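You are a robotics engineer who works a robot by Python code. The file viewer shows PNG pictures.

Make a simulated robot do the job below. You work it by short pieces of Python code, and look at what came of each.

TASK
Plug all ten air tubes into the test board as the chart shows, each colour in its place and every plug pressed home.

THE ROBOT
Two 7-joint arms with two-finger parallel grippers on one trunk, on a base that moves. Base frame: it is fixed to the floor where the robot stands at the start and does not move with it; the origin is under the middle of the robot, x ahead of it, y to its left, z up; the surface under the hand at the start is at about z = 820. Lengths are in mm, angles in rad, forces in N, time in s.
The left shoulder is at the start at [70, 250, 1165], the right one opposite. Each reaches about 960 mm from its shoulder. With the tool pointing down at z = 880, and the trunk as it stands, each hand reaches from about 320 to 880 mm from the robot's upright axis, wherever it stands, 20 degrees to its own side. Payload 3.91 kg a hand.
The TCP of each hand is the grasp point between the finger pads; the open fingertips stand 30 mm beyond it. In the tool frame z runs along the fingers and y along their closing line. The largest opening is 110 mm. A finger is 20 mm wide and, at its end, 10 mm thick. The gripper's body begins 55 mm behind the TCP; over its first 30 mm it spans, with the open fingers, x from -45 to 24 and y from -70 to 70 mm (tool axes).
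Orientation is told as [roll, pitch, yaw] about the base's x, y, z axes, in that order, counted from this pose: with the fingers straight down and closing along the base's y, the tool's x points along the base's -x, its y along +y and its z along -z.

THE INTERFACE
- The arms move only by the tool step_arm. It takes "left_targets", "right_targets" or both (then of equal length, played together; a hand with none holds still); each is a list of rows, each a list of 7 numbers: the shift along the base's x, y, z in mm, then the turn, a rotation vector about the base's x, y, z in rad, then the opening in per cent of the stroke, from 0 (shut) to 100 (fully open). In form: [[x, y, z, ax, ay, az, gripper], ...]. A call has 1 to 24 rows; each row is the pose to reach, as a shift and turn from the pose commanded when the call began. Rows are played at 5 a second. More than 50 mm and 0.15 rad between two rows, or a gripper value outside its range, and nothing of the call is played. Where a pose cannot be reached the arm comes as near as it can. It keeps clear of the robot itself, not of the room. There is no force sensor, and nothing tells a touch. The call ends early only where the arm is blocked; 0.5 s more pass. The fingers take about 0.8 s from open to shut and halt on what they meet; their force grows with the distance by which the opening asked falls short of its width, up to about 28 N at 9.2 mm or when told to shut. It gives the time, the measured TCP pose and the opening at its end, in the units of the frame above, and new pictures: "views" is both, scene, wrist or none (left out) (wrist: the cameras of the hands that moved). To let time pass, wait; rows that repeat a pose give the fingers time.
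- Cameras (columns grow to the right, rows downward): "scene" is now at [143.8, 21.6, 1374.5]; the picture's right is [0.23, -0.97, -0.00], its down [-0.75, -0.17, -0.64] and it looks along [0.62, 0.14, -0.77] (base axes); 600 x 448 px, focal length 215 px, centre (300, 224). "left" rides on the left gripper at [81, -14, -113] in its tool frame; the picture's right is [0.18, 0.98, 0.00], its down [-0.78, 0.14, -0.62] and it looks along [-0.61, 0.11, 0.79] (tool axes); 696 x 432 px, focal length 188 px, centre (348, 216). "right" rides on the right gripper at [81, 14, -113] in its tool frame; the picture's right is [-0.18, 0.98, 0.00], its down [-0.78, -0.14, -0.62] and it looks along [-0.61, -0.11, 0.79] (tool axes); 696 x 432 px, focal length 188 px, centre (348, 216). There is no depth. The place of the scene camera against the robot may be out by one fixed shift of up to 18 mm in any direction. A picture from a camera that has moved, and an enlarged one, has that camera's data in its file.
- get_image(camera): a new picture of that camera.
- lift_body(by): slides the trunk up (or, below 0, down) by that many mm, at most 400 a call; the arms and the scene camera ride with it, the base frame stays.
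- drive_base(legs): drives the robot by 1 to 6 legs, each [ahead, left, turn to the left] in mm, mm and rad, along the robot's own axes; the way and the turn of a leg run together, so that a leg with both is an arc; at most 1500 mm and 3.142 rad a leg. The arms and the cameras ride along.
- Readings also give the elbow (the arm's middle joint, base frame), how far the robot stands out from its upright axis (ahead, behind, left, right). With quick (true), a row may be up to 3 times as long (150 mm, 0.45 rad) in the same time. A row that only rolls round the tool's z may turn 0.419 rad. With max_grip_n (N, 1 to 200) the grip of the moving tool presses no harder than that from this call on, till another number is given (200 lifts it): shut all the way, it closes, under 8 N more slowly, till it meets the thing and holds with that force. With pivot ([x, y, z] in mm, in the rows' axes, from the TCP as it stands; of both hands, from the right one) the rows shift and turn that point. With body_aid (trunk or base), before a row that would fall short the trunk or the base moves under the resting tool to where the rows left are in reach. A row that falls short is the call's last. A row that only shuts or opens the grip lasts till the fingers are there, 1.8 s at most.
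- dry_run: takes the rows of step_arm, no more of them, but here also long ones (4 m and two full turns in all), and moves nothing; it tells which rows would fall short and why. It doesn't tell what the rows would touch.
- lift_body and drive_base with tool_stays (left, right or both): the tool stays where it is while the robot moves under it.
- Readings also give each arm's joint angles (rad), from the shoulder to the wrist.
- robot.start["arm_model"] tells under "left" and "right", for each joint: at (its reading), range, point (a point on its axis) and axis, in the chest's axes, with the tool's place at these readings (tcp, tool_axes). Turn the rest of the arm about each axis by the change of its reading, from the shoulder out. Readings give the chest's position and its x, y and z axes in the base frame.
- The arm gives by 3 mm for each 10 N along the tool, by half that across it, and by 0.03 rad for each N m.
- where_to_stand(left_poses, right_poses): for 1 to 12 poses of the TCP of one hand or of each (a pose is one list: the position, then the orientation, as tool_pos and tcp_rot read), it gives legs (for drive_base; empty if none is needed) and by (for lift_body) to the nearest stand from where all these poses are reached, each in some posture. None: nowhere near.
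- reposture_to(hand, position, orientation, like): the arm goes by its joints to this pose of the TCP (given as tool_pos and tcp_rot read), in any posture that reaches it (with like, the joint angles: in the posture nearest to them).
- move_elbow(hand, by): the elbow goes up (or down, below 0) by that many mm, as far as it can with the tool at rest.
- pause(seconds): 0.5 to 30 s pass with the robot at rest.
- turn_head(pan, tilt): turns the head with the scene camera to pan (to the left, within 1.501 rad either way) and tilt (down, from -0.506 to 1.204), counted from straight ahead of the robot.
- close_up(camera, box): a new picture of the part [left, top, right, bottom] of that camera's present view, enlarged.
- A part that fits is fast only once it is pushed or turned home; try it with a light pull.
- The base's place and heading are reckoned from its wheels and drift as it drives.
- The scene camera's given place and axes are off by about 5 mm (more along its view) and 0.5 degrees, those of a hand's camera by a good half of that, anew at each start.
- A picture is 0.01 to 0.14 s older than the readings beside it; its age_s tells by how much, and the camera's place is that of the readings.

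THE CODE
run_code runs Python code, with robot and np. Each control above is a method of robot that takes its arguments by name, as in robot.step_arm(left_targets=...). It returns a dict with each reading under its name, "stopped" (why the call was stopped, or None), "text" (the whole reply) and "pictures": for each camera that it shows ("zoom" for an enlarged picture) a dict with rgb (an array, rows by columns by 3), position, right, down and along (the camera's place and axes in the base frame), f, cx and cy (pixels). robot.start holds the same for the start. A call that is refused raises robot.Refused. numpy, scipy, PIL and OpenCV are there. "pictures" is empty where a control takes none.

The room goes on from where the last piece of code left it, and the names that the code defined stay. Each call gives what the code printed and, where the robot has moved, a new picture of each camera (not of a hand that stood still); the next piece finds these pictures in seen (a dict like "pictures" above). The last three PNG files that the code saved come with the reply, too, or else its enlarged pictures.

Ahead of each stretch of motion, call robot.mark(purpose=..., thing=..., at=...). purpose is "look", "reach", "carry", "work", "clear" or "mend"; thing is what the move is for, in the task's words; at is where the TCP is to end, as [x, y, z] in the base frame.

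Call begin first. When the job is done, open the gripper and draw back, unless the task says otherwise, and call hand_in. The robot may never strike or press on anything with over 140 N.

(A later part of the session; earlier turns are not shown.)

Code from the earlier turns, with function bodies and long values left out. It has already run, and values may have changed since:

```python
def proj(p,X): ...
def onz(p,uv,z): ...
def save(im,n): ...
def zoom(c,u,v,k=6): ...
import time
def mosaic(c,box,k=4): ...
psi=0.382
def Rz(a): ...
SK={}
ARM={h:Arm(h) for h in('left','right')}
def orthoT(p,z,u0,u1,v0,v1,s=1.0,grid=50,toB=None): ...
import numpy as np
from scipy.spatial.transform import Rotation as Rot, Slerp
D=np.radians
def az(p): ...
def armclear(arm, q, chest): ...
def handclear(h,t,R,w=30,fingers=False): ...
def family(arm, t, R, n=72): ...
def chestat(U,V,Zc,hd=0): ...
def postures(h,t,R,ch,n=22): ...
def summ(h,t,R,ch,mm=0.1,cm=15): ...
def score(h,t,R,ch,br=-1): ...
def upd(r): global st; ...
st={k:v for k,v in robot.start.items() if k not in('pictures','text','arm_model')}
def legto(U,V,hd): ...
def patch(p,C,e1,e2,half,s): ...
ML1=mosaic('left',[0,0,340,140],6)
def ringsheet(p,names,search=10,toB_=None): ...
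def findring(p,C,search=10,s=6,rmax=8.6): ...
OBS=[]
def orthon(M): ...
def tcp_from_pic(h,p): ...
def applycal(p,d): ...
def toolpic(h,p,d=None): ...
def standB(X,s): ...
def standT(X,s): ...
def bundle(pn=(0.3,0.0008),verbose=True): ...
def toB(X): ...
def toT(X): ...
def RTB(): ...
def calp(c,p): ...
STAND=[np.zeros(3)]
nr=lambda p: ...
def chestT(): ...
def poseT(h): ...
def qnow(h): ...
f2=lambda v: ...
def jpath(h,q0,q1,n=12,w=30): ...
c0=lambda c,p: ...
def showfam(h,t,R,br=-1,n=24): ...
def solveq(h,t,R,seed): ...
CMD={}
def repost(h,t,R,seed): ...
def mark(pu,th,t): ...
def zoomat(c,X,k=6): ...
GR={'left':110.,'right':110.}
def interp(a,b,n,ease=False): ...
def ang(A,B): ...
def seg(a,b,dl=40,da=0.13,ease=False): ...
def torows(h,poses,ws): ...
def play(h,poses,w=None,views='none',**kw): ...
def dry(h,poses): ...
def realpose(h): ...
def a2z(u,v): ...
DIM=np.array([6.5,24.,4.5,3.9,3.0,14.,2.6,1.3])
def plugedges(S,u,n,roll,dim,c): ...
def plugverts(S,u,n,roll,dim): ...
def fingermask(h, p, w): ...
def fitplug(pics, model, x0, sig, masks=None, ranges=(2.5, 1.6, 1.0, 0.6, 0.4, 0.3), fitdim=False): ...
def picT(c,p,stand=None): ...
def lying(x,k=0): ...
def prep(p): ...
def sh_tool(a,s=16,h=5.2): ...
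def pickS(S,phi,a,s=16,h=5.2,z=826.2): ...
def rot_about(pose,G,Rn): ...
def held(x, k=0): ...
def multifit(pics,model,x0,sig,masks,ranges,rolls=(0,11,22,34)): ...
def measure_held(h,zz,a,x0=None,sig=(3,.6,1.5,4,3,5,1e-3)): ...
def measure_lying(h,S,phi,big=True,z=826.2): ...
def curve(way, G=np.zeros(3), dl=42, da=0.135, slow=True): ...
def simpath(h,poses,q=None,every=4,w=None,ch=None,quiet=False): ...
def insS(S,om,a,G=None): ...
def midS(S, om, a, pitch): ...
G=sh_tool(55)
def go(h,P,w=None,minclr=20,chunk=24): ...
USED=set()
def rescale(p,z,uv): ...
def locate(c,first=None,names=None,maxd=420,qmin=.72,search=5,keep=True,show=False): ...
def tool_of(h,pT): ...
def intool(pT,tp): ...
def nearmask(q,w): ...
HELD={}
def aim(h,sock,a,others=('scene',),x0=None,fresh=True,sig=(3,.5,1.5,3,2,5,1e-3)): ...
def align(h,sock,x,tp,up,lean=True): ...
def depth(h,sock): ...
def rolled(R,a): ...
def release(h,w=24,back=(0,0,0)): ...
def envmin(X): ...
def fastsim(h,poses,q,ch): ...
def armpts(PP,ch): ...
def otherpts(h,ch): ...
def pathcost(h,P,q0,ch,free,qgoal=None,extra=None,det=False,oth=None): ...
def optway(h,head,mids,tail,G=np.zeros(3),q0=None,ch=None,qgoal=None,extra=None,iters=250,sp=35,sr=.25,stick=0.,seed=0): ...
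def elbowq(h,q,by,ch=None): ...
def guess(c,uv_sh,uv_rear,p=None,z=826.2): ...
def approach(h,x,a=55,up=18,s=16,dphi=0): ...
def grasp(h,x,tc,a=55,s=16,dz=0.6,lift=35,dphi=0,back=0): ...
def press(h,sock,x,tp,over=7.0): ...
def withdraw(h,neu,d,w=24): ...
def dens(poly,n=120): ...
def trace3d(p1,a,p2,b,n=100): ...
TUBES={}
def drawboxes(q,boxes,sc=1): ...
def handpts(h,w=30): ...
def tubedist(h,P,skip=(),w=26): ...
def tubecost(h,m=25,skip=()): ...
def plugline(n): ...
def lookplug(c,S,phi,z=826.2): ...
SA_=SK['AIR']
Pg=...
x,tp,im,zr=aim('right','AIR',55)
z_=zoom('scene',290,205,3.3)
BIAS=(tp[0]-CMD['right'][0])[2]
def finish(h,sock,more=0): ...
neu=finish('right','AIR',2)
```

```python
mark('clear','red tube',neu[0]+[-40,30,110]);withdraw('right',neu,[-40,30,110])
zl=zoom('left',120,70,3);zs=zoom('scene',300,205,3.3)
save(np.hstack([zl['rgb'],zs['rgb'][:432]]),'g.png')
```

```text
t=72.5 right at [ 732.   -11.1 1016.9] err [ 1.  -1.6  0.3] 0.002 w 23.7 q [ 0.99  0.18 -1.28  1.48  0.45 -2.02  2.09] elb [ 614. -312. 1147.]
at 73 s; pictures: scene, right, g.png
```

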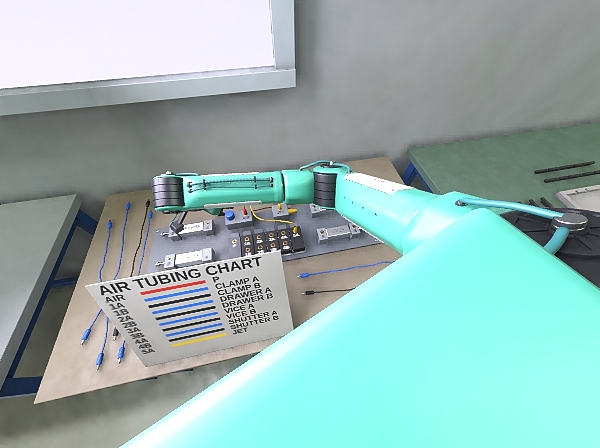

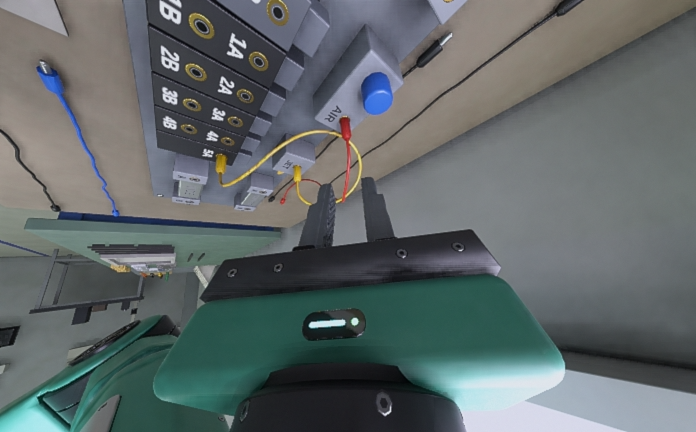

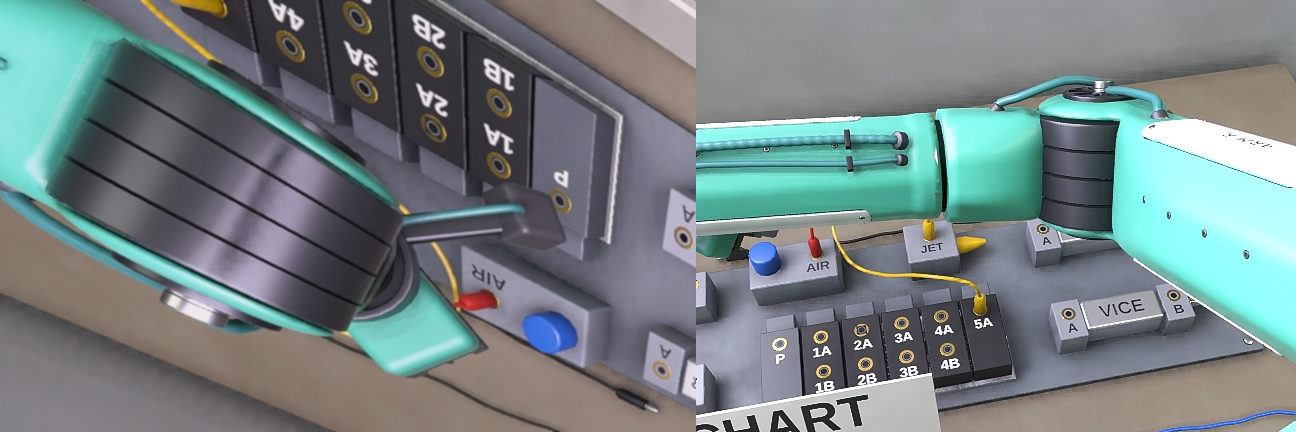

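```python
z1=zoom('right',300,185);fr=locate('right',keep=False);p=fr(z1);save(z1['rgb'],'g.png')
```

```text
right sockets ['1A', '2A', '3A', '4A', '2B', '3B', '4B'] corr [-1.62 -0.62 -0.94 -1.21  1.38 -1.47] res [0.4 0.4 0.5 0.5 0.4 0.4 0.4]
at 73 s; pictures: g.png
```

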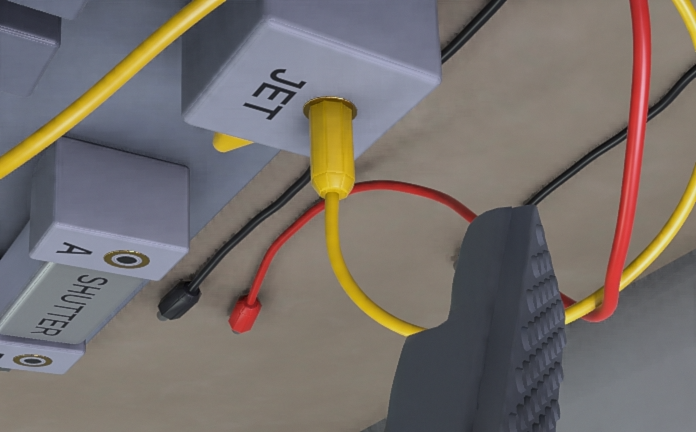

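```python
A=onz(p,(240,324),826.2);B=onz(p,(250,299),826.2);print(A,B,onz(p,(272,250),822),onz(p,(310,210),822),onz(p,(170,310),826))
xr,rms,im=fitplug([p],lying,[A[0],A[1],826.2,-85,0,22.5],[8,8,.01,10,.1,1],None,ranges=(5,4,3,2,1.2,.8));print(f2(xr),rms);save(im,'fit.png')
TUBES['red']=np.vstack([plugline('AIR'),dens([[785,-52,915],[790,-60,960],[805,-90,990],[825,-135,980],[845,-200,900],[855,-260,835]],20)])
g=approach('right',xr,55,40);t,R=CMD['right'];print(handclear('right',*approach('right',xr,55,0)));showfam('right',*g)
```

```text
[ 872.4 -455.1  826.2] [ 863.4 -421.7  826.2] [ 852.7 -372.5  822. ] [ 849.9 -327.8  822. ] [ 834.8 -452.1  826. ]
[ 871.9  -452.54  826.2   -75.83   -0.1    21.94] [0.24566664696809876]
(2.8, 'body:shutter')
-180 mg 0.46 clr 70 vice [ 0.42  0.06  0.14  1.17 -0.96 -1.55 -1.62] [ 462. -340. 1006.]
-165 mg 0.33 clr 55 chart [ 0.46 -0.07  0.36  1.17 -1.17 -1.41 -1.69] [ 456. -290. 1012.]
-150 mg 0.20 clr 6 chart [ 0.52 -0.2   0.59  1.17 -1.37 -1.27 -1.74] [ 457. -241. 1028.]
-45 mg 0.10 clr 82 jet [ 1.42 -0.24  2.46  1.17  2.7  -0.64 -0.83] [ 616. -167. 1287.]
45 mg 0.15 clr 83 shutter [ 1.4   0.54 -2.41  1.17  1.15 -1.43 -0.51] [ 671. -440. 1287.]
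60 mg 0.44 clr 82 shutter [ 1.27  0.63 -2.12  1.17  0.94 -1.56 -0.58] [ 655. -475. 1253.]
75 mg 0.34 clr 82 shutter [ 1.11  0.68 -1.8   1.17  0.72 -1.67 -0.68] [ 633. -500. 1213.]
90 mg 0.26 clr 81 shutter [ 0.93  0.69 -1.47  1.17  0.49 -1.75 -0.81] [ 607. -512. 1171.]
105 mg 0.20 clr 81 shutter [ 0.76  0.65 -1.14  1.17  0.24 -1.8  -0.95] [ 579. -511. 1128.]
120 mg 0.19 clr 80 shutter [ 0.61  0.57 -0.84  1.17 -0.01 -1.82 -1.1 ] [ 549. -497. 1088.]
135 mg 0.21 clr 77 shutter [ 0.51  0.46 -0.56  1.17 -0.26 -1.8  -1.26] [ 521. -471. 1054.]
150 mg 0.26 clr 75 shutter [ 0.45  0.34 -0.32  1.17 -0.51 -1.74 -1.4 ] [ 496. -434. 1028.]
165 mg 0.35 clr 72 shutter [ 0.42  0.2  -0.09  1.17 -0.74 -1.66 -1.52] [ 476. -390. 1012.]
at 73 s; pictures: fit.png
```

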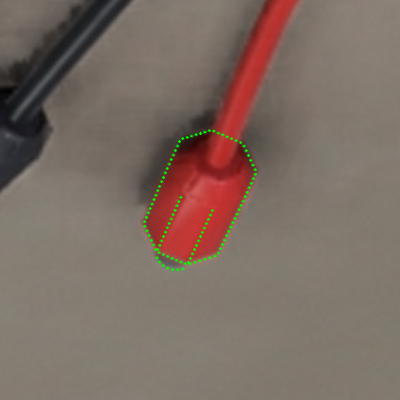

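```python
g=approach('right',xr,55,35,16,-10);print(handclear('right',*approach('right',xr,55,0,16,-10)))
def midR(R1,R2,roll,f=.5):
    # R2 is reached from R1 by a roll of about `roll` degrees plus a swing
    return Slerp([0,1],Rot.from_matrix([rolled(R1,roll*f),rolled(R2,-roll*(1-f))]))(f).as_matrix()
Pg=optway('right',[(t,R)],[(np.array([740,-200,1060.]),midR(R,g[1],-170,.4)),(np.array([830,-400,980.]),midR(R,g[1],-170,.8))],[g],extra=tubecost('right',35),iters=200,sp=25);print(tubedist('right',Pg).round(0));print(dry('right',Pg))
```

```text
(13.9, 'body:shutter')
rows 30 cost 11.03 margin 0.03(j6) arm 70 hand 19 self 199 other 281 step 0.25 min|q6| 0.70 err 0.002 qend [ 1.18  0.59 -1.96  1.02  0.96 -1.65 -0.59] elbow [ 648. -463. 1224.]
  vias [array([ 847., -133., 1052.]), array([ 865., -410.,  882.])]
[ 41.  37.  37.  36.  35.  33.  34.  40.  43.  44.  44.  44.  41.  35.  34.  41.  56.  68.  78.  91. 111. 123. 121. 117. 112. 103.  81.  60.  46.  39.]
every row is in reach
at 73 s; pictures: scene
```

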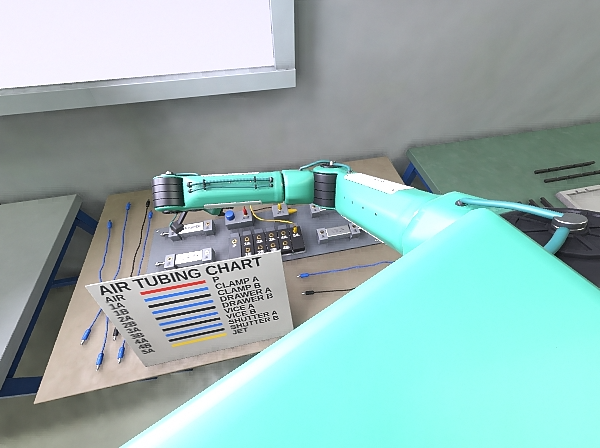

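```python
Pg=optway('right',[(t,R)],[(np.array([790,-170,1065.]),midR(R,g[1],-170,.4)),(np.array([850,-400,960.]),midR(R,g[1],-170,.85))],[g],extra=tubecost('right',40),iters=200,sp=10,stick=.1);print(tubedist('right',Pg).round(0));print(dry('right',Pg));simpath('right',Pg,every=4);
```

```text
rows 27 cost 11.02 margin 0.02(j6) arm 72 hand 29 self 202 other 285 step 0.19 min|q6| 0.95 err 0.003 qend [ 1.12  0.6  -1.82  1.02  0.86 -1.69 -0.63] elbow [ 640. -471. 1209.]
  vias [array([ 787., -174., 1073.]), array([ 854., -388.,  950.])]
[ 44.  43.  40.  39.  38.  39.  43.  48.  53.  56.  73.  96. 114. 125. 132. 133. 134. 137. 141. 133. 124. 114.  96.  76.  56.  44.  39.]
every row is in reach
3 [ 750.  -64. 1061.] [ 1.01  0.47 -1.25  1.82  0.51 -1.73  1.83] elb [ 632. -426. 1173.] 109 chart (69.8, 'cam:chart') 
7 [ 780. -153. 1073.] [ 0.94  0.9  -1.18  1.99  0.74 -1.1   1.34] elb [ 591. -585. 1214.] 184 chart (127.5, 'cam:chart') 
11 [ 821. -283. 1029.] [ 1.    1.1  -1.28  1.84  1.03 -1.01  0.69] elb [ 562. -645. 1259.] 251 wall (197.1, 'body:shutter') 
15 [ 854. -389.  949.] [ 1.    1.09 -1.42  1.62  0.94 -1.09  0.26] elb [ 564. -641. 1255.] 202 shutter (112.0, 'body:shutter') 
19 [ 862. -407.  910.] [ 1.08  0.9  -1.56  1.38  0.96 -1.38 -0.13] elb [ 605. -580. 1238.] 164 shutter (73.4, 'body:shutter') 
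23 [ 866. -417.  885.] [ 1.11  0.7  -1.73  1.12  0.9  -1.6  -0.47] elb [ 633. -506. 1218.] 112 shutter (38.3, 'body:shutter') 
26 [ 867. -418.  881.] [ 1.12  0.6  -1.82  1.02  0.86 -1.69 -0.63] elb [ 640. -471. 1209.] 81 jet (30.0, 'body:shutter') 
worst arm 71 chart hand 30 body:shutter margin 0.03 step 0.19
at 73 s; pictures: scene
```

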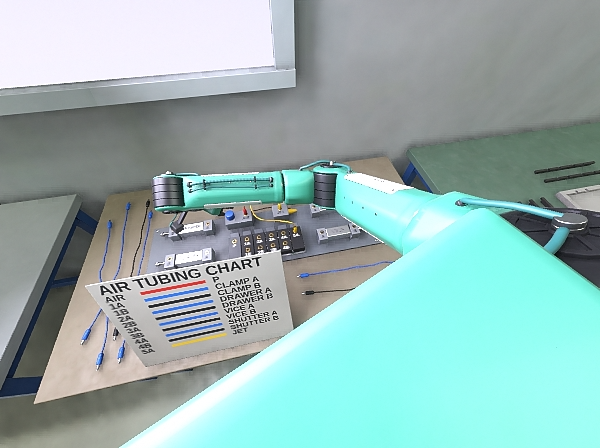

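```python
mark('reach','red tube',g[0]-[0,0,35]);go('right',Pg,24)
def measure2(h,S,phi,z=826.2,keep=True):
    zz=zoomat(h,np.array([S[0],S[1],z])-az(phi)*7);fr=locate(h,keep=keep);p=fr(zz);tp=tool_of(h,p);m=[fingermask(h,zz,GR[h])];x=[S[0],S[1],z,phi,0,22.5]
    x,rms,im=fitplug([p],lying,x,[6,6,.01,8,.1,1],m,ranges=(6,4,3,2,1.2))
    x,rms,im,q=multifit([p],lying,x,[6,6,.01,8,.1,5],m,(1.5,1,.7,.5,.3))
    x2,rms2,_=fitplug([p],lying,x,[6,6,5,8,.1,5],m,ranges=(.6,.4,.3))
    print('plug',f2(x),f2(rms),round(q,2),'free z',round(x2[2],1),'true-cmd',tp[0]-CMD[h][0]);save(np.hstack([im,zz['rgb'][:400]]),'fit.png');return x,tp,zz
x,tp,zz=measure2('right',xr,xr[3])
```

```text
t=76.4 right at [ 840.3 -351.3  985.1] err [-1.  -1.2  1. ] 0.003 w 23.7 q [ 0.99  1.13 -1.33  1.74  1.01 -1.03  0.44] elb [ 551. -655. 1258.] 
   predicted [ 0.99  1.12 -1.35  1.72  1.02 -1.02  0.44]
t=80.2 right at [ 866.  -420.3  880.7] err [-0.6 -2.  -0.7] 0.006 w 23.7 q [ 1.11  0.62 -1.79  1.04  0.83 -1.71 -0.63] elb [ 635. -478. 1208.] 
   predicted [ 1.12  0.61 -1.81  1.03  0.85 -1.71 -0.63]
right sockets ['SB', 'VB'] corr [ 1.06 -1.56 -0.4   1.19  0.68 -1.3 ] res [0.1 0.1]
plug [ 872.72 -454.28  826.2   -76.62   -0.04   25.97] [0.06] 0.61 free z 826.1 true-cmd [-0.5 -1.7 -0.7]
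at 80 s; pictures: scene, right, fit.png
```

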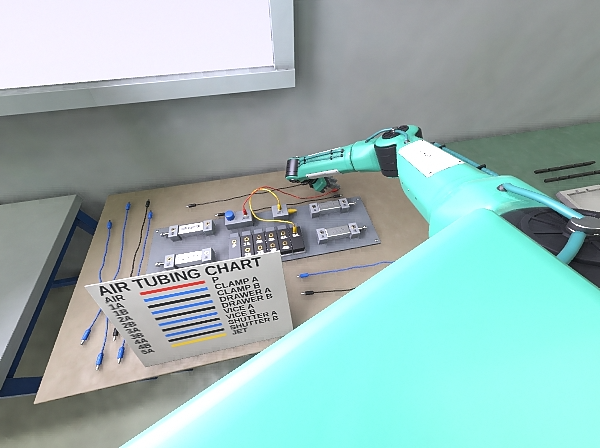

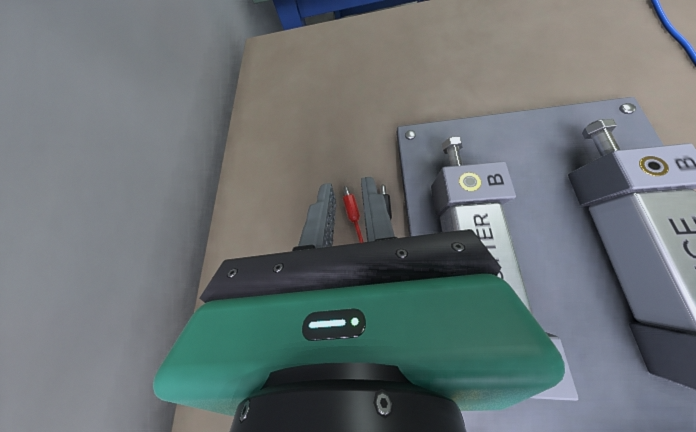

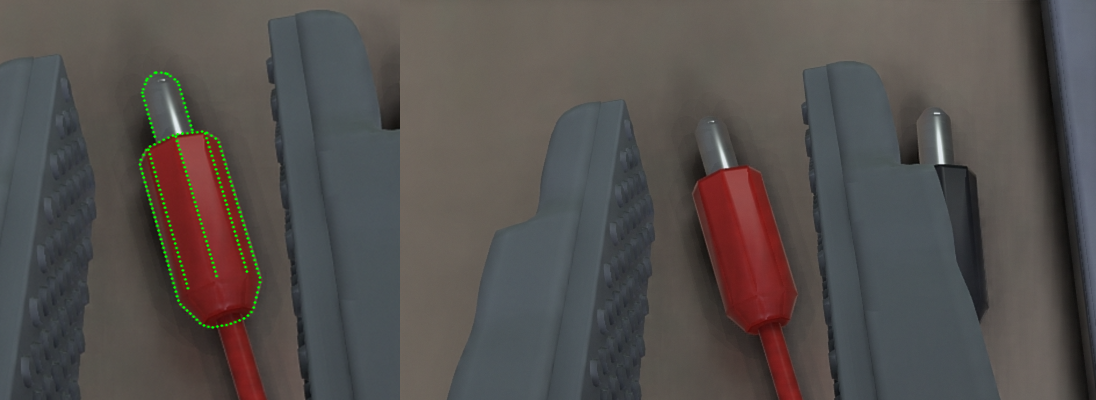

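```python
im=grasp('right',x,tp[0],dphi=-10,dz=0.8);save(im,'fit.png')
t,R=CMD['right'];SP=SK['P'];TUBES['redroot']=plugline('AIR');TUBES.pop('red')
hov=insS(SP+[0,0,22],-120,55);print(handclear('right',*insS(SP,-120,55)),tubedist('right',[insS(SP,-120,55)]))
Pg=optway('right',[(t,R),(t+[5,0,45],R)],[midS([885,-350,1000],-90,55,45),midS([860,-90,1060],-105,55,88),midS([740,15,1010],-118,55,90)],[(hov[0]+[5,3,40],hov[1]),hov],G=G,extra=tubecost('right',40),iters=150,sp=10,stick=.1);print(tubedist('right',Pg).round(0));print(dry('right',Pg))
```

```text
t=81.8 right at [ 868.2 -419.5  847.4] err [-0.2 -1.3  0.2] 0.007 w 11.9 q [ 1.07  0.56 -1.81  0.91  0.85 -1.64 -0.64] elb [ 633. -456. 1187.] 
held [-0.47  0.57 -0.1  55.37  0.81  9.74 55.  ] [0.1] 0.52
(51.9, 'body:chart') [62.8]
rows 21 cost 12.50 margin 0.29(j6) arm 32 hand 11 self 237 other 360 step 0.21 min|q6| 0.97 err 0.001 qend [ 0.76  0.57 -1.33  1.81  0.55 -0.97  0.59] elbow [ 580. -483. 1115.]
  vias [array([ 889., -349.,  993.]), array([ 855.,  -96., 1060.]), array([ 741.,   15., 1011.])]
[ 32.  56. 108. 136. 147. 153. 153. 128. 106.  89.  82.  81.  91. 107. 120. 116. 109.  97.  94.  88.  77.]
every row is in reach
at 82 s; pictures: scene, right, fit.png
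```

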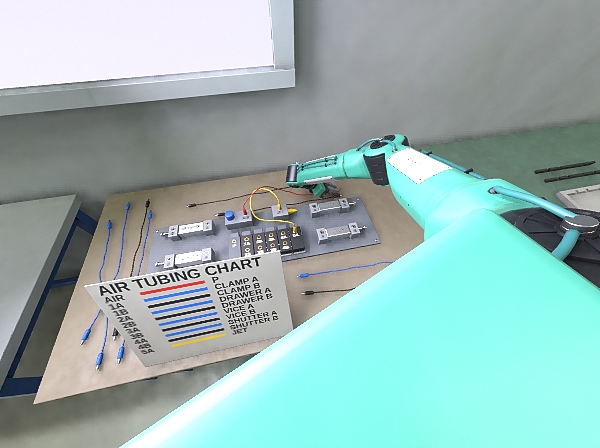

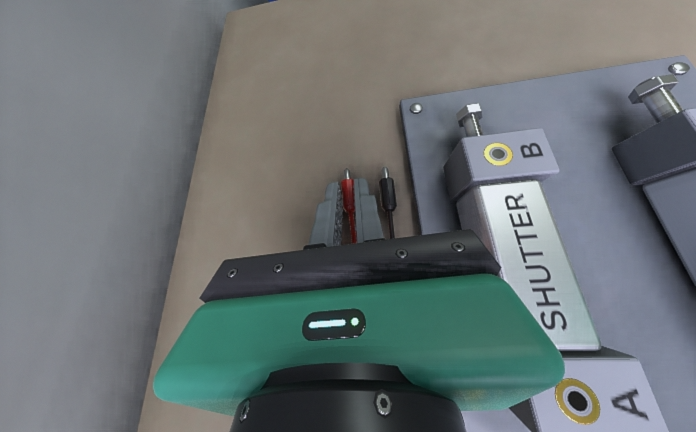

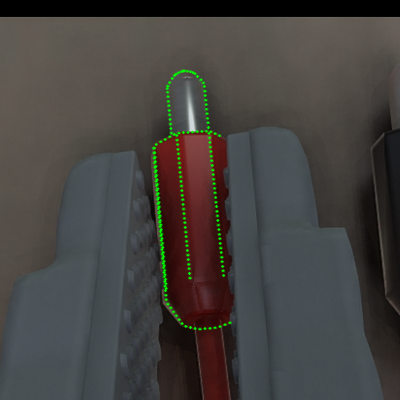

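```python
hov=insS(SP+[0,0,22],-110,55)
Pg=optway('right',[(t,R),(t+[5,0,45],R)],[midS([885,-350,995],-90,55,45),midS([855,-96,1060],-100,55,88),midS([740,15,1010],-108,55,90)],[(hov[0]+[5,3,40],hov[1]),hov],G=G,extra=tubecost('right',40),iters=0);print(dry('right',Pg))
mark('carry','red tube',insS(SP,-110,55)[0]);go('right',Pg)
HELD['right'][1]=0.1
x,tp,im,zr=aim('right','P',55);save(im,'fit.png');z_=zoom('scene',255,210,3.3);save(z_['rgb'],'g.png')
```

```text
rows 23 cost 11.48 margin 0.30(j6) arm 54 hand 10 self 250 other 360 step 0.15 min|q6| 0.86 err 0.001 qend [ 0.85  0.61 -1.41  1.78  0.72 -0.86  0.39] elbow [ 596. -489. 1138.]
  vias [array([ 885., -350.,  995.]), array([ 855.,  -96., 1060.]), array([ 740.,   15., 1010.])]
every row is in reach
t=87.0 right at [672.1 -24.8 922.8] err [ 1.5 -1.4  1.3] 0.003 w 11.7 q [ 0.83  0.61 -1.39  1.8   0.72 -0.87  0.38] elb [ 594. -491. 1135.] 
   predicted [ 0.85  0.61 -1.41  1.78  0.72 -0.86  0.39]
right sockets ['P', '1A', '2A', '1B', 'CA', 'CB'] corr [ 0.83 -1.08  0.34 -0.99  0.29  1.85] res [1.8 0.5 0.7 0.3 0.1 0.5]
scene sockets ['4A', '1B', '2B', '3B', '4B', 'CA', 'CB', 'DA', 'DB', 'VA', 'VB'] corr [ 0.12 -0.14 -0.08  0.23  0.44  0.23] res [0.1 0.2 0.4 0.2 0.2 0.2 0.3 0.1 0.3 0.3 0.2]
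held [-0.23  0.32 -0.42 55.17  0.36 11.56 55.  ] [0.07 0.14] 1.07
tip-socket [-0.32  0.57  8.02] lean deg [-0.57  0.42] true-cmd [ 0.16 -0.11 -0.42] [2.37 5.09 0.17]
at 87 s; pictures: scene, right, fit.png, g.png
```

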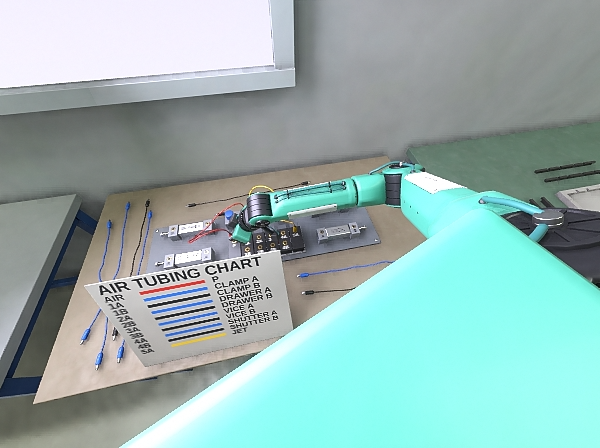

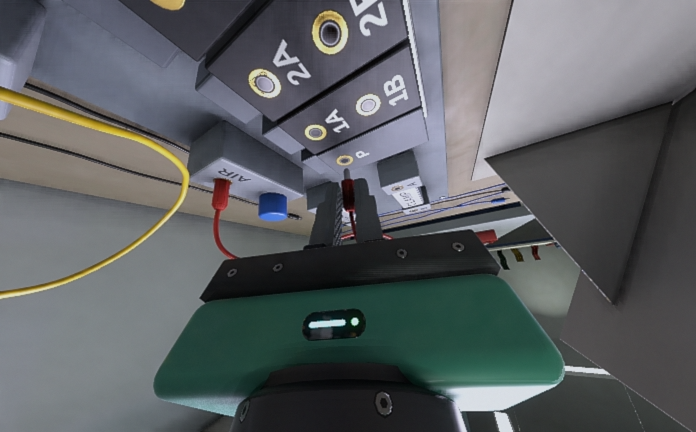

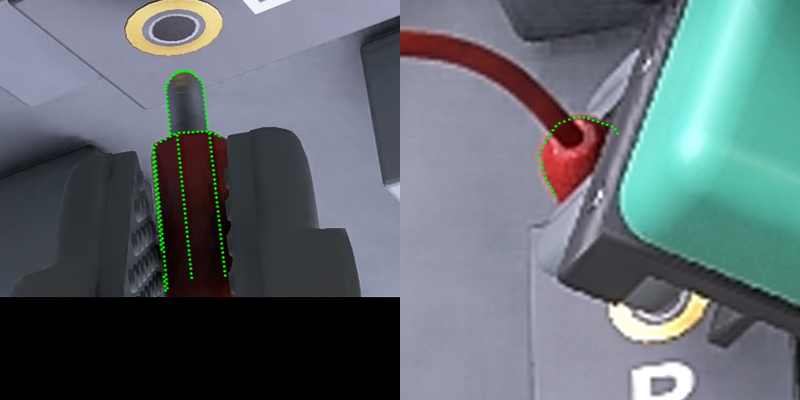

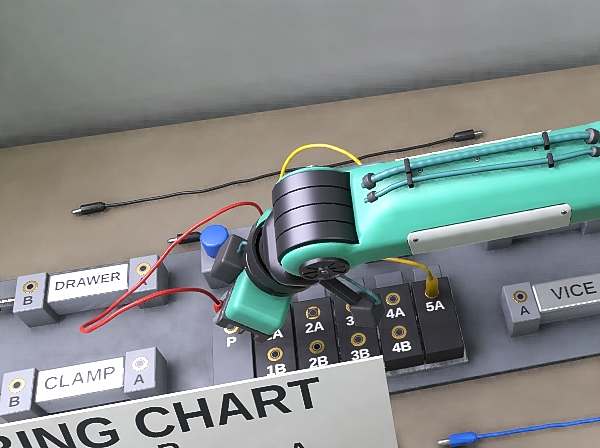

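```python
def press(h,sock,x,tp,over=7.0):
    global BIAS
    BIAS=(tp[0]-CMD[h][0])[2];HELD[h]=x;g1=align(h,sock,x,tp,2.0);g2=(g1[0]+[0,0,-2-DIM[5]-over],g1[1])
    play(h,[g1,g1]+interp(g1,g2,5));USED.add(sock)
    i0,tp0=depth(h,sock);Sx=held(x)[0];gap=(tp0[0]+tp0[1]@Sx-SK[sock])[2]
    if gap>0.7: save(i0,'g.png');print('NOT HOME',gap);return None
    return finish(h,sock)
mark('work','red tube',insS(SP,-110,55)[0]);neu=press('right','P',x,tp)
zl=zoom('left',190,85,3);save(zl['rgb'],'l.png')
```

```text
t=89.1 right at [671.1 -23.5 899.5] err [0.5 0.2 6.8] 0.01 w 11.7 q [ 0.8   0.6  -1.4   1.75  0.68 -0.83  0.38] elb [ 586. -492. 1124.] 
right sockets ['1A', '2A', '1B', '2B', 'CA'] corr [ 0.43 -0.91  0.79  1.3   0.54 -0.61] res [0.1 0.2 0.1 0.2 0.2]
  shoulder-socket (by hand pose) [-0.19 -0.   -0.54] true-cmd [-0.45 -0.31  5.83]
right sockets ['1A', '2A', '1B', '2B', 'CA'] corr [ 0.43 -0.91  0.79  1.3   0.55 -0.61] res [0.1 0.2 0.1 0.2 0.2]
  shoulder-socket (by hand pose) [-0.19 -0.   -0.54] true-cmd [-0.45 -0.31  5.83]
t=90.0 right at [671.3 -23.1 899.7] err [ 0.7  0.6 -1.1] 0.002 w 11.7 q [ 0.82  0.6  -1.41  1.76  0.68 -0.84  0.39] elb [ 588. -490. 1128.] 
right sockets ['1A', '2A', '1B', '2B', 'CA'] corr [ 0.17 -1.39 -0.46  0.05  0.17  0.04] res [0.3 0.3 0.  0.3 0. ]
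  shoulder-socket (by hand pose) [-0.14  0.07 -0.57] true-cmd [-0.2   0.07 -2.04]
pull moved it -0.03
at 90 s; pictures: scene, right, g.png, l.png
```

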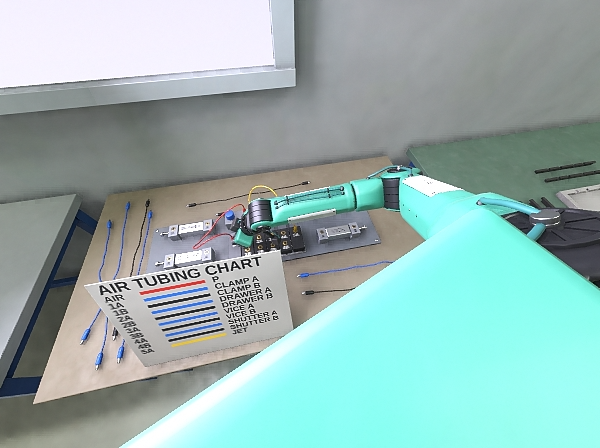

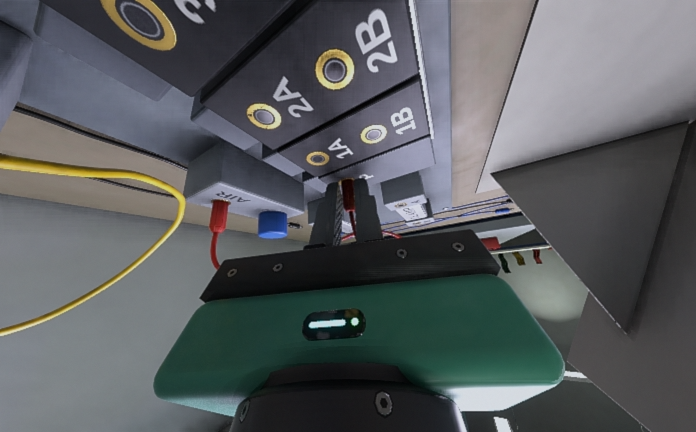

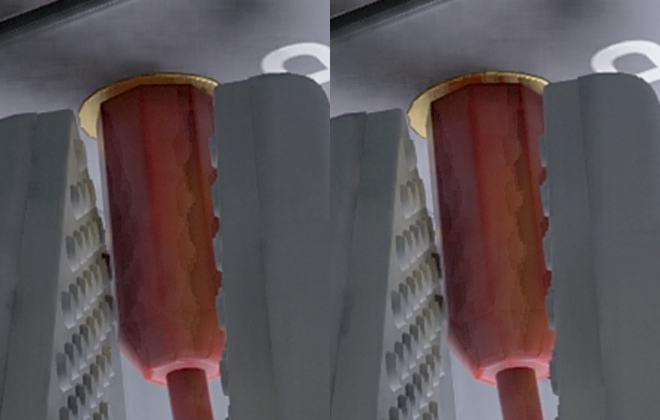

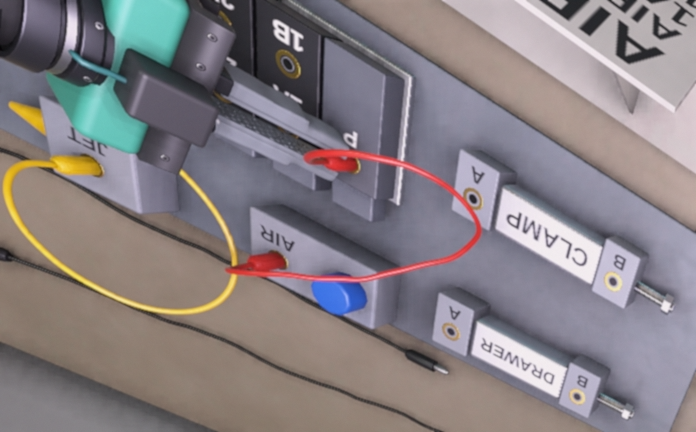

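```python
mark('clear','red tube',neu[0]+[-10,-60,90]);withdraw('right',neu,[-5,-60,90])
zl=zoom('left',190,85,3);zs=zoom('scene',235,215,4)
save(np.hstack([zl['rgb'],zs['rgb'][:432]]),'g.png')
vl=picT('left',ML1,1);LP={}
zl2=mosaic('left',[280,0,400,216],6);p=picT('left',zl2);save(orthoT(p,826,330,1030,280,540,1.6).transpose(1,0,2)[::-1].copy(),'l.png')
```

```text
t=92.0 right at [665.1 -85.  990.2] err [-0.4 -1.3  1.2] 0.002 w 23.8 q [ 0.89  0.8  -1.35  2.02  0.8  -0.95  0.39] elb [ 590. -554. 1176.]
at 92 s; pictures: scene, right, g.png, l.png
```

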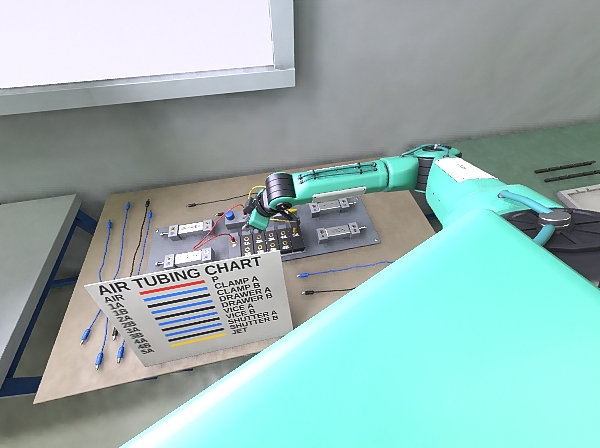

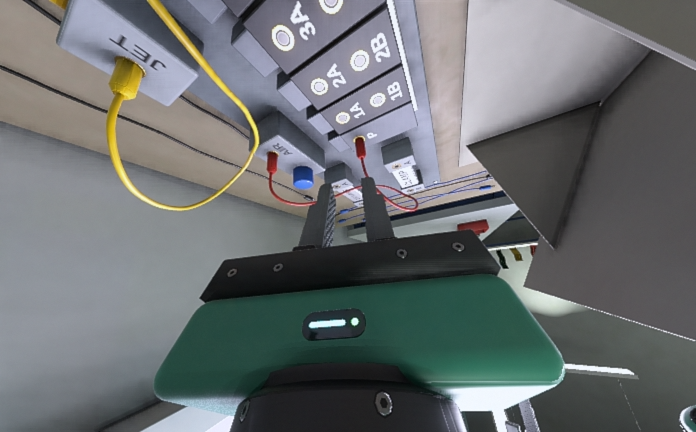

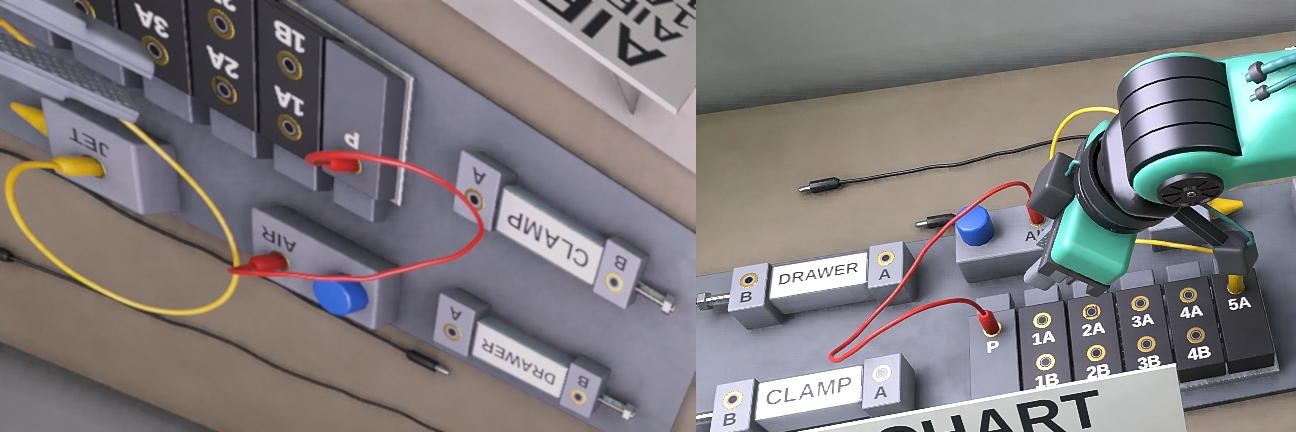

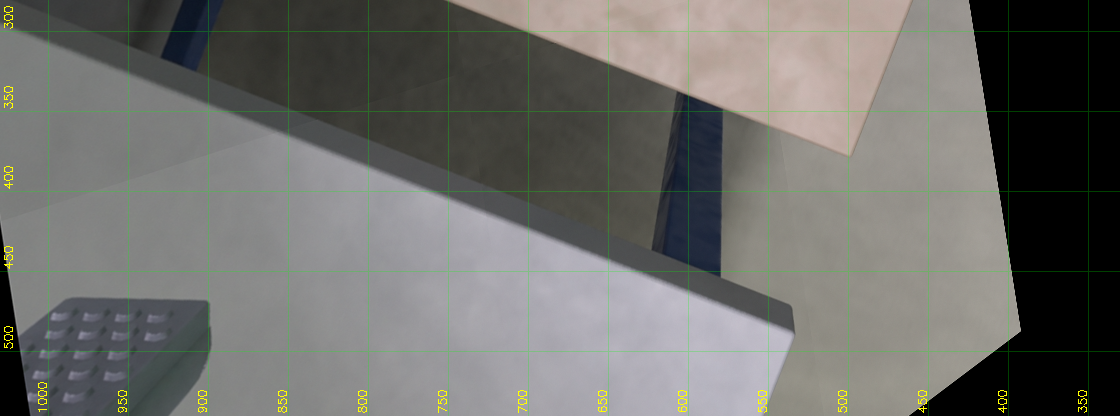

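```python
ident=lambda X:X
fl=locate('left',maxd=900,keep=True);fs=locate('scene',keep=False)
ra=np.array([(984,312),(965,301),(930,306),(890,328),(850,355),(831,357),(845,343),(890,295),(930,240),(975,200),(1010,183),(1028,188)])-[696,0]
rb=[(325,165),(307,158),(340,152),(400,163),(455,193),(481,228),(465,252),(400,271),(330,277),(270,275),(230,270),(243,266)]
X=trace3d(fs(zs),ra,fl(zl),rb);print(X[::2].round(0),np.linalg.norm(np.diff(X,axis=0),axis=1).sum())
TUBES.pop('redroot');TUBES['red']=np.vstack([plugline('P'),X,plugline('AIR')])
p=fl(zl2);save(orthoT(p,826,330,1030,280,540,2,toB=ident).transpose(1,0,2)[::-1].copy(),'l.png')
LPL={}
for n,(S,phi) in {'b1n':((447,458),169),'b2n':((375,394),179),'k3n':((443,366),-178),'b3n':((377,337),180),'b1f':((960,428),0),'b2f':((878,480),9),'k3f':((958,352),0),'b3f':((898,333),1)}.items():
    x,rms,im=fitplug([p],lying,[S[0],S[1],826.2,phi,0,22.5],[8,8,.01,10,.1,1],None,ranges=(8,6,4,3,2,1.2,.8));LPL[n]=x;print(n,x[[0,1,3]],f2(rms))
```

```text
left sockets ['1A', '2A', '3A', '1B', '2B', 'CA', 'CB', 'DA', 'DB'] corr [ 0.43 -0.01  0.23 -0.19  0.83  0.28] res [0.2 0.2 0.  0.3 0.1 0.3 0.2 0.3 0.3]
scene sockets ['1A', '2A', '3A', '4A', '1B', '2B', '3B', '4B', 'CA', 'CB', 'DA', 'DB', 'SA', 'SB', 'VA', 'VB'] corr [ 0.21 -0.4  -0.02 -0.14  0.42  0.22] res [0.3 0.3 0.2 0.3 0.1 0.2 0.1 0.2 0.3 0.6 0.  0.3 0.4 0.3 0.2 0.3]
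[[679.  -5. 893.]
 [673.   1. 922.]
 [662.  17. 945.]
 [647.  39. 956.]
 [636.  66. 950.]
 [633.  91. 939.]
 [643. 110. 922.]
 [663. 112. 901.]
 [688.  99. 890.]
 [709.  79. 892.]
 [727.  58. 903.]
 [740.  37. 919.]
 [753.  13. 932.]
 [765. -13. 941.]
 [778. -39. 939.]] 431.67665546072215
b1n [447.7 450.4 173.8] [0.35]
b2n [383.8 390.6 179.7] [0.3]
k3n [ 439.5  366.2 -191.3] [0.4]
b3n [378.2 334.8 182.9] [0.3]
b1f [967.1 430.3  -0.3] [0.25]
b2f [884.5 484.   10.8] [0.23]
k3f [965.2 352.4  -1.8] [0.31]
b3f [902.7 332.9  -0.5] [0.27]
at 92 s; pictures: l.png
```

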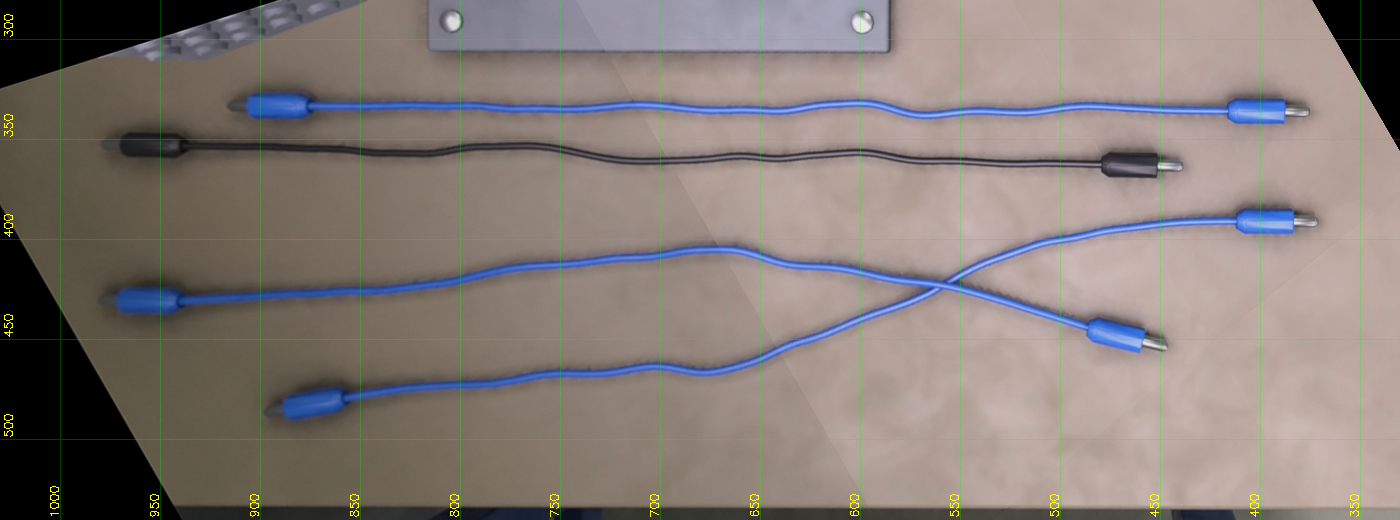

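```python
LPL['b1n'][:4]=[459,451,826.2,168];LPL['k3n'][:4]=[450,362,826.2,181];LPL['b3n'][:4]=[388,335,826.2,180]
def score(h,t,R,ch,br=-1):
    arm=ARM[h];best=0
    for sw,b,mg,q in family(arm,(t-ch[0])@ch[1],ch[1].T@R,24):
        if b!=br or sw<15 or sw>150 or mg<0.12 or q[3]<0.45: continue
        X,r=armpts(arm.fk(q)[2][None],ch)
        if (envmin(X)-r).min()>30: best+=1
    return best
opsL=[(n,pickS(LPL[n],LPL[n][3],55)) for n in('b1n','b2n','k3n')]+[(n,insS(SK[n],om,55)) for n,om in(('CA',85),('DA',110),('CB',90),('DB',110))]
opsR=[(n,pickS(LPL[n],LPL[n][3]+10,55)) for n in('b1f','b2f','k3f','b3f')]+[(n,insS(SK[n],om,55)) for n,om in(('1A',-105),('2A',-110),('1B',-100),('2B',-110))]
res=[];t0=time.time()
for U,V in((135,100),(135,195),(90,250)):
    for hd in(0,15,30,45):
        for Zc in(1300,1380,1460):
            ch=chestat(U,V,Zc,hd);sl=[score('left',*p,ch) for n,p in opsL];sr=[score('right',*p,ch) for n,p in opsR];res.append((sum(np.array(sl+sr)**.3),U,V,hd,Zc,sl,sr))
for r in sorted(res,reverse=True)[:10]:print(r[1:])
print(time.time()-t0)
```

```text
(135, 100, 30, 1300, [1, 3, 2, 3, 1, 7, 7], [1, 2, 2, 2, 4, 4, 3, 3])
(135, 195, 15, 1300, [2, 4, 3, 7, 7, 7, 7], [0, 1, 1, 2, 3, 4, 1, 3])
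(135, 195, 15, 1380, [3, 4, 4, 6, 6, 7, 7], [0, 0, 2, 2, 3, 4, 2, 3])
(135, 100, 15, 1300, [2, 3, 3, 6, 6, 7, 7], [0, 0, 0, 1, 6, 6, 5, 6])
(135, 100, 0, 1300, [2, 3, 3, 6, 7, 7, 7], [0, 0, 0, 0, 6, 7, 5, 6])
(135, 100, 0, 1380, [4, 3, 3, 6, 6, 7, 7], [0, 0, 0, 0, 5, 6, 4, 6])
(135, 100, 0, 1460, [4, 5, 5, 5, 5, 7, 7], [0, 0, 0, 0, 4, 6, 3, 5])
(135, 100, 30, 1380, [2, 3, 3, 1, 0, 7, 7], [0, 0, 3, 3, 4, 6, 3, 5])
(135, 195, 0, 1300, [3, 4, 4, 7, 8, 7, 7], [0, 0, 0, 0, 4, 5, 2, 4])
(135, 100, 15, 1460, [3, 4, 4, 4, 5, 7, 7], [0, 0, 0, 0, 4, 5, 4, 6])
35.241196632385254
at 92 s; pictures: none, as the robot has not moved
```

```python
opsL=[(n,pickS(LPL[n],LPL[n][3],55)) for n in('b1f','b2f','k3f','b3f')]+[('hang',midS([760,400,1400],40,55,-15))]+[(n,insS(SK[n],om,55)) for n,om in(('CA',70),('DA',90),('CB',90),('DB',90))]
opsR=[('air',insS([720,350,960],-110,55)),('k2L',pickS([909,182],82,52))]+[(n,insS(SK[n],om,55)) for n,om in(('1A',-105),('2A',-110),('1B',-100),('2B',-110))]
res=[]
for U,V in((135,0),(135,60),(135,130)):
    for hd in(0,10,20):
        for Zc in(1280,1340,1400):
            ch=chestat(U,V,Zc,hd);sl=[score('left',*p,ch) for n,p in opsL];sr=[score('right',*p,ch) for n,p in opsR];res.append((sum(np.array(sl+sr)**.4),U,V,hd,Zc,sl,sr))
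for r in sorted(res,reverse=True)[:10]:print(r[1:])
```

```text
(135, 60, 20, 1280, [6, 8, 7, 7, 5, 5, 5, 7, 7], [5, 2, 5, 5, 5, 5])
(135, 60, 10, 1280, [7, 7, 8, 7, 3, 6, 6, 7, 7], [4, 0, 7, 7, 6, 7])
(135, 130, 20, 1280, [7, 7, 7, 7, 5, 6, 6, 7, 7], [4, 2, 4, 5, 3, 4])
(135, 60, 0, 1280, [7, 7, 8, 7, 2, 6, 7, 7, 7], [3, 0, 7, 7, 6, 7])
(135, 130, 0, 1280, [8, 7, 7, 7, 2, 7, 7, 7, 7], [4, 0, 6, 6, 5, 6])
(135, 60, 0, 1340, [7, 8, 8, 7, 2, 6, 6, 7, 7], [4, 0, 6, 7, 5, 6])
(135, 130, 0, 1340, [8, 8, 8, 7, 2, 7, 7, 7, 7], [5, 0, 5, 6, 4, 5])
(135, 0, 10, 1280, [5, 7, 7, 6, 4, 5, 5, 7, 7], [5, 0, 7, 7, 6, 6])
(135, 130, 10, 1280, [8, 7, 8, 7, 3, 7, 7, 7, 7], [4, 0, 5, 6, 4, 5])
(135, 60, 10, 1340, [6, 8, 7, 7, 3, 5, 5, 7, 7], [5, 0, 6, 7, 5, 6])
at 92 s; pictures: none, as the robot has not moved
```

```python
t,R=CMD['right'];P=curve([(t,R),(t+[25,0,170],R)]);q,w_=simpath('right',P,every=9)
ch0=chestT();ch1=chestat(135,75,1310,12)
for s in(0,.33,.66,1):
    ch=chestat(*(ch0[0]*(1-s)+ch1[0]*s),18.3+(12-18.3)*s);print(armclear(ARM['right'],q,ch),armclear(ARM['left'],qnow('left'),ch))
def movebase(U,V,hd,by=0):
    # the hands ride along: keep their commanded poses in robot axes
    def rob():
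        x,y,th=st['robot x, y, heading'];return np.array([x,y,0.]),Rz(th)
    o,M=rob();loc={h:((toB(CMD[h][0])-o)@M,M.T@RTB()@CMD[h][1]) for h in CMD}
    if by>0: upd(robot.lift_body(by=by))
    leg=legto2(U,V,hd);print('leg',leg);r=upd(robot.drive_base(legs=[leg]))
    if by<0: upd(robot.lift_body(by=by))
    o,M=rob();STAND.append(STAND[-1].copy());global LOCB
    LOCB={h:(o+M@loc[h][0]+[0,0,by],M@loc[h][1]) for h in loc};recmd();print(st['robot x, y, heading'],chestT()[0])
def recmd():
    for h in LOCB: CMD[h]=(toT(LOCB[h][0]),RTB().T@LOCB[h][1])
def legto2(U,V,hd):
    x,y,th=st['robot x, y, heading'];g=toB([U,V,0]);dth=psi+STAND[-1][2]+D(hd)-th
    d=(np.array([g[0]-x,g[1]-y,0])@Rz(th))[:2]
    Vm=np.eye(2) if abs(dth)<1e-4 else np.array([[np.sin(dth),-(1-np.cos(dth))],[1-np.cos(dth),np.sin(dth)]])/dth
    a=np.linalg.solve(Vm,d);return [float(a[0]),float(a[1]),float(dth)]
print(toT(np.r_[st['robot x, y, heading'][:2],0]),np.degrees(st['robot x, y, heading'][2]-psi-STAND[-1][2]))
mark('reach','blue tube',pickS(LPL['b1f'],0,55)[0])
go('right',P)
movebase(130,72,12,-50)
r=upd(robot.turn_head(pan=-0.05,tilt=0.85))
```

```text
5 [ 691.  -84. 1159.] [ 1.16  0.82 -1.21  2.1   1.15 -1.18  0.36] elb [ 628. -549. 1252.] 212 chart (133.5, 'body:chart') 
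worst arm 97 chart hand 71 body:chart margin 0.41 step 0.08
(np.float64(216.90726864157497), 'chart', array([ 617. , -563.8, 1252.7])) (np.float64(301.884615860532), 'chart', array([ 250.6,  470. , 1386.4]))
(np.float64(187.44678360092297), 'chart', array([ 602. , -502. , 1236.7])) (np.float64(295.2340108851203), 'chart', array([ 273.4,  544.4, 1370.4]))
(np.float64(156.22992924507713), 'chart', array([ 586.5, -439.6, 1220.6])) (np.float64(294.8352592487894), 'chart', array([ 296. ,  618. , 1354.4]))
(np.float64(119.96510581513645), 'chart', array([ 569.8, -374.8, 1204.2])) (np.float64(298.1924036738643), 'chart', array([ 319.1,  693. , 1337.9]))
[ 128.5 -168.7    0. ] 19.77145909365955
t=93.7 right at [ 690.5  -84.  1159.8] err [-0.1 -0.3  0.8] 0.003 w 23.8 q [ 1.18  0.83 -1.22  2.11  1.15 -1.18  0.37] elb [ 626. -553. 1258.] 
   predicted [ 1.16  0.82 -1.21  2.1   1.15 -1.18  0.36]
leg [67.41208307943097, 231.22337681571497, -0.1356375488684135]
[94.6, 116.0, 0.586] [ 132.9   76.2 1307.3]
at 98 s; pictures: scene, right, left
```

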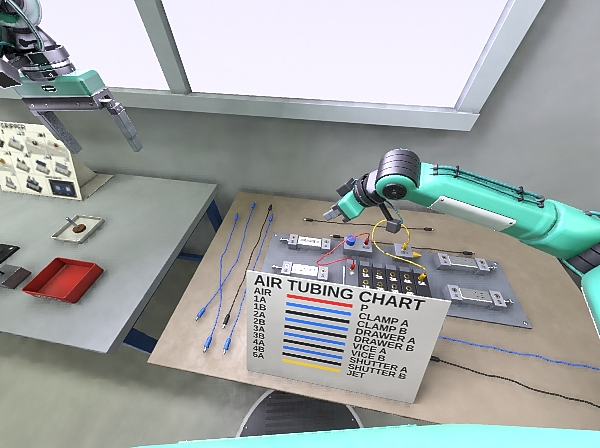

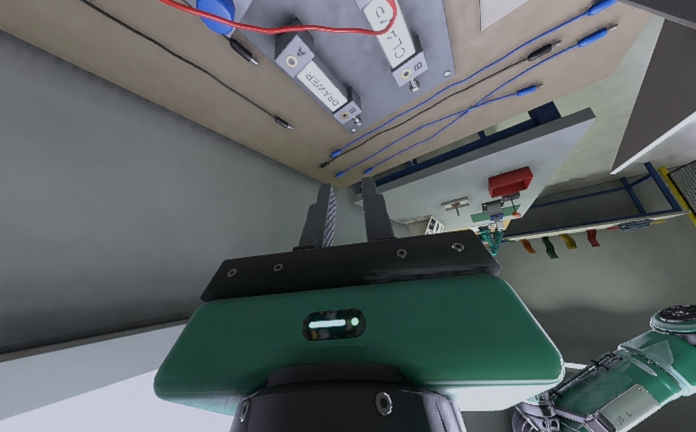

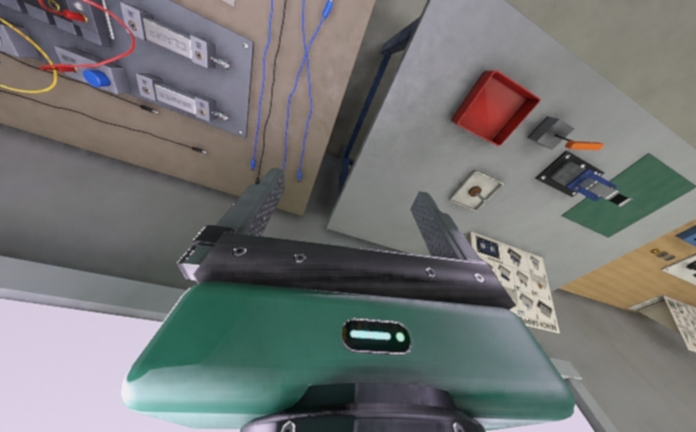

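```python
def reloc(cams=('scene','left','right')):
    for c in cams:
        p=robot.get_image(camera=c)['pictures'][c];n0=len(OBS);o={};pc=calp(c,p);H,W=p['rgb'].shape[:2]
        for n in SK:
            if n in USED: continue
            X=toB(SK[n]);uv=proj(pc,X)
            if (X-pc['position'])@pc['along']<30 or not(10<uv[0]<W-10 and 10<uv[1]<H-10) or (c!='scene' and uv[1]>225): continue
            zz=zoom(c,*uv);C,u2,q,im=findring(calp(c,zz),X,15)
            if q>.8:o[n]=rescale(p,zz,u2);print(n,(toT(C)-SK[n])[:2],end=' ')
        print(c)
        if len(o)>1:OBS.append((c,nr(p),dict(st),len(STAND)-1,o))
def thin():
    keep=[];last={}
    for o in OBS:
        k=(o[0],o[3]);p=o[1]['position']
        if k in last and np.linalg.norm(p-last[k])<(25 if o[0]!='scene' else 10): continue
        last[k]=p;keep.append(o)
    OBS[:]=keep
reloc();thin();t0=time.time();N=bundle(pn=(0.7,0.002));recmd();print(len(OBS),time.time()-t0)
print(poseT('right')[0],CMD['right'][0],poseT('left')[0],chestT()[0])
```

```text
1A [-1.9  4.6] 2A [-1.7  4.5] 3A [-1.5  4.6] 4A [-1.2  4.5] 1B [-1.9  4.4] 2B [-1.7  4.3] 3B [-1.4  4.3] 4B [-1.2  4.2] CA [-2.7  4.5] CB [-3.4  4.7] DA [-2.6  5.3] DB [-3.3  5.3] SA [-0.2  4.9] SB [0.5 4.8] VA [-0.4  4.2] VB [0.3 4.1] scene
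CA [-1.2  1.5] CB [-2.   1.5] DA [-1.1  2.2] DB [-2.   2.2] left
CB [-1.4  3.1] DA [-0.7  3.8] DB [-1.4  3.8] right
left [-3.37 -1.51  4.22  1.95 -0.59  3.27]
right [ 0.4  -1.31 -0.53 -2.57 -0.78 -0.35]
scene [-4.58 -3.29 14.45  2.65  1.18  2.01]
shift [ 3.8  0.9 -6. ] pad [ 0.8 -0.2] stands [[ -0.    -0.     0.  ]
 [  1.75   0.53 -12.95]
 [  0.22   0.16  -7.38]] cost 62.8 z [865.05 865.04 865.02 865.03 865.04 865.04 865.05 865.02 865.03 865.05 866.95 866.86 866.91 866.87 870.08 870.1  867.05 867.1  867.08 867.12]
rms mm [0.02 0.02 0.06 0.03 0.02 0.03 0.03 0.01 0.02 0.02 0.01 0.01 0.04 0.02 0.03 0.02]
fing [ 0.9 -0.7  0.2  0.9  0.9 -1.2 -0.7 -1.6 -1.8  1.5  3.9 -2.9 -0.5 -1.4  1.3  1.3 -0.4 -0.8 -0.5  0.  -1.3  1.6  0.9 -1.4 -1.1 -0.7  1.7  2.8 -1.5 -0.2  6.4]
16 17.3246431350708
[ 696.1   80.8 1109.3] [ 698.7   82.4 1109. ] [ 623.4  558.5 1304.2] [ 133.8   75.9 1307.3]
at 98 s; pictures: 488_zoom.png, 489_zoom.png, 490_zoom.png
```

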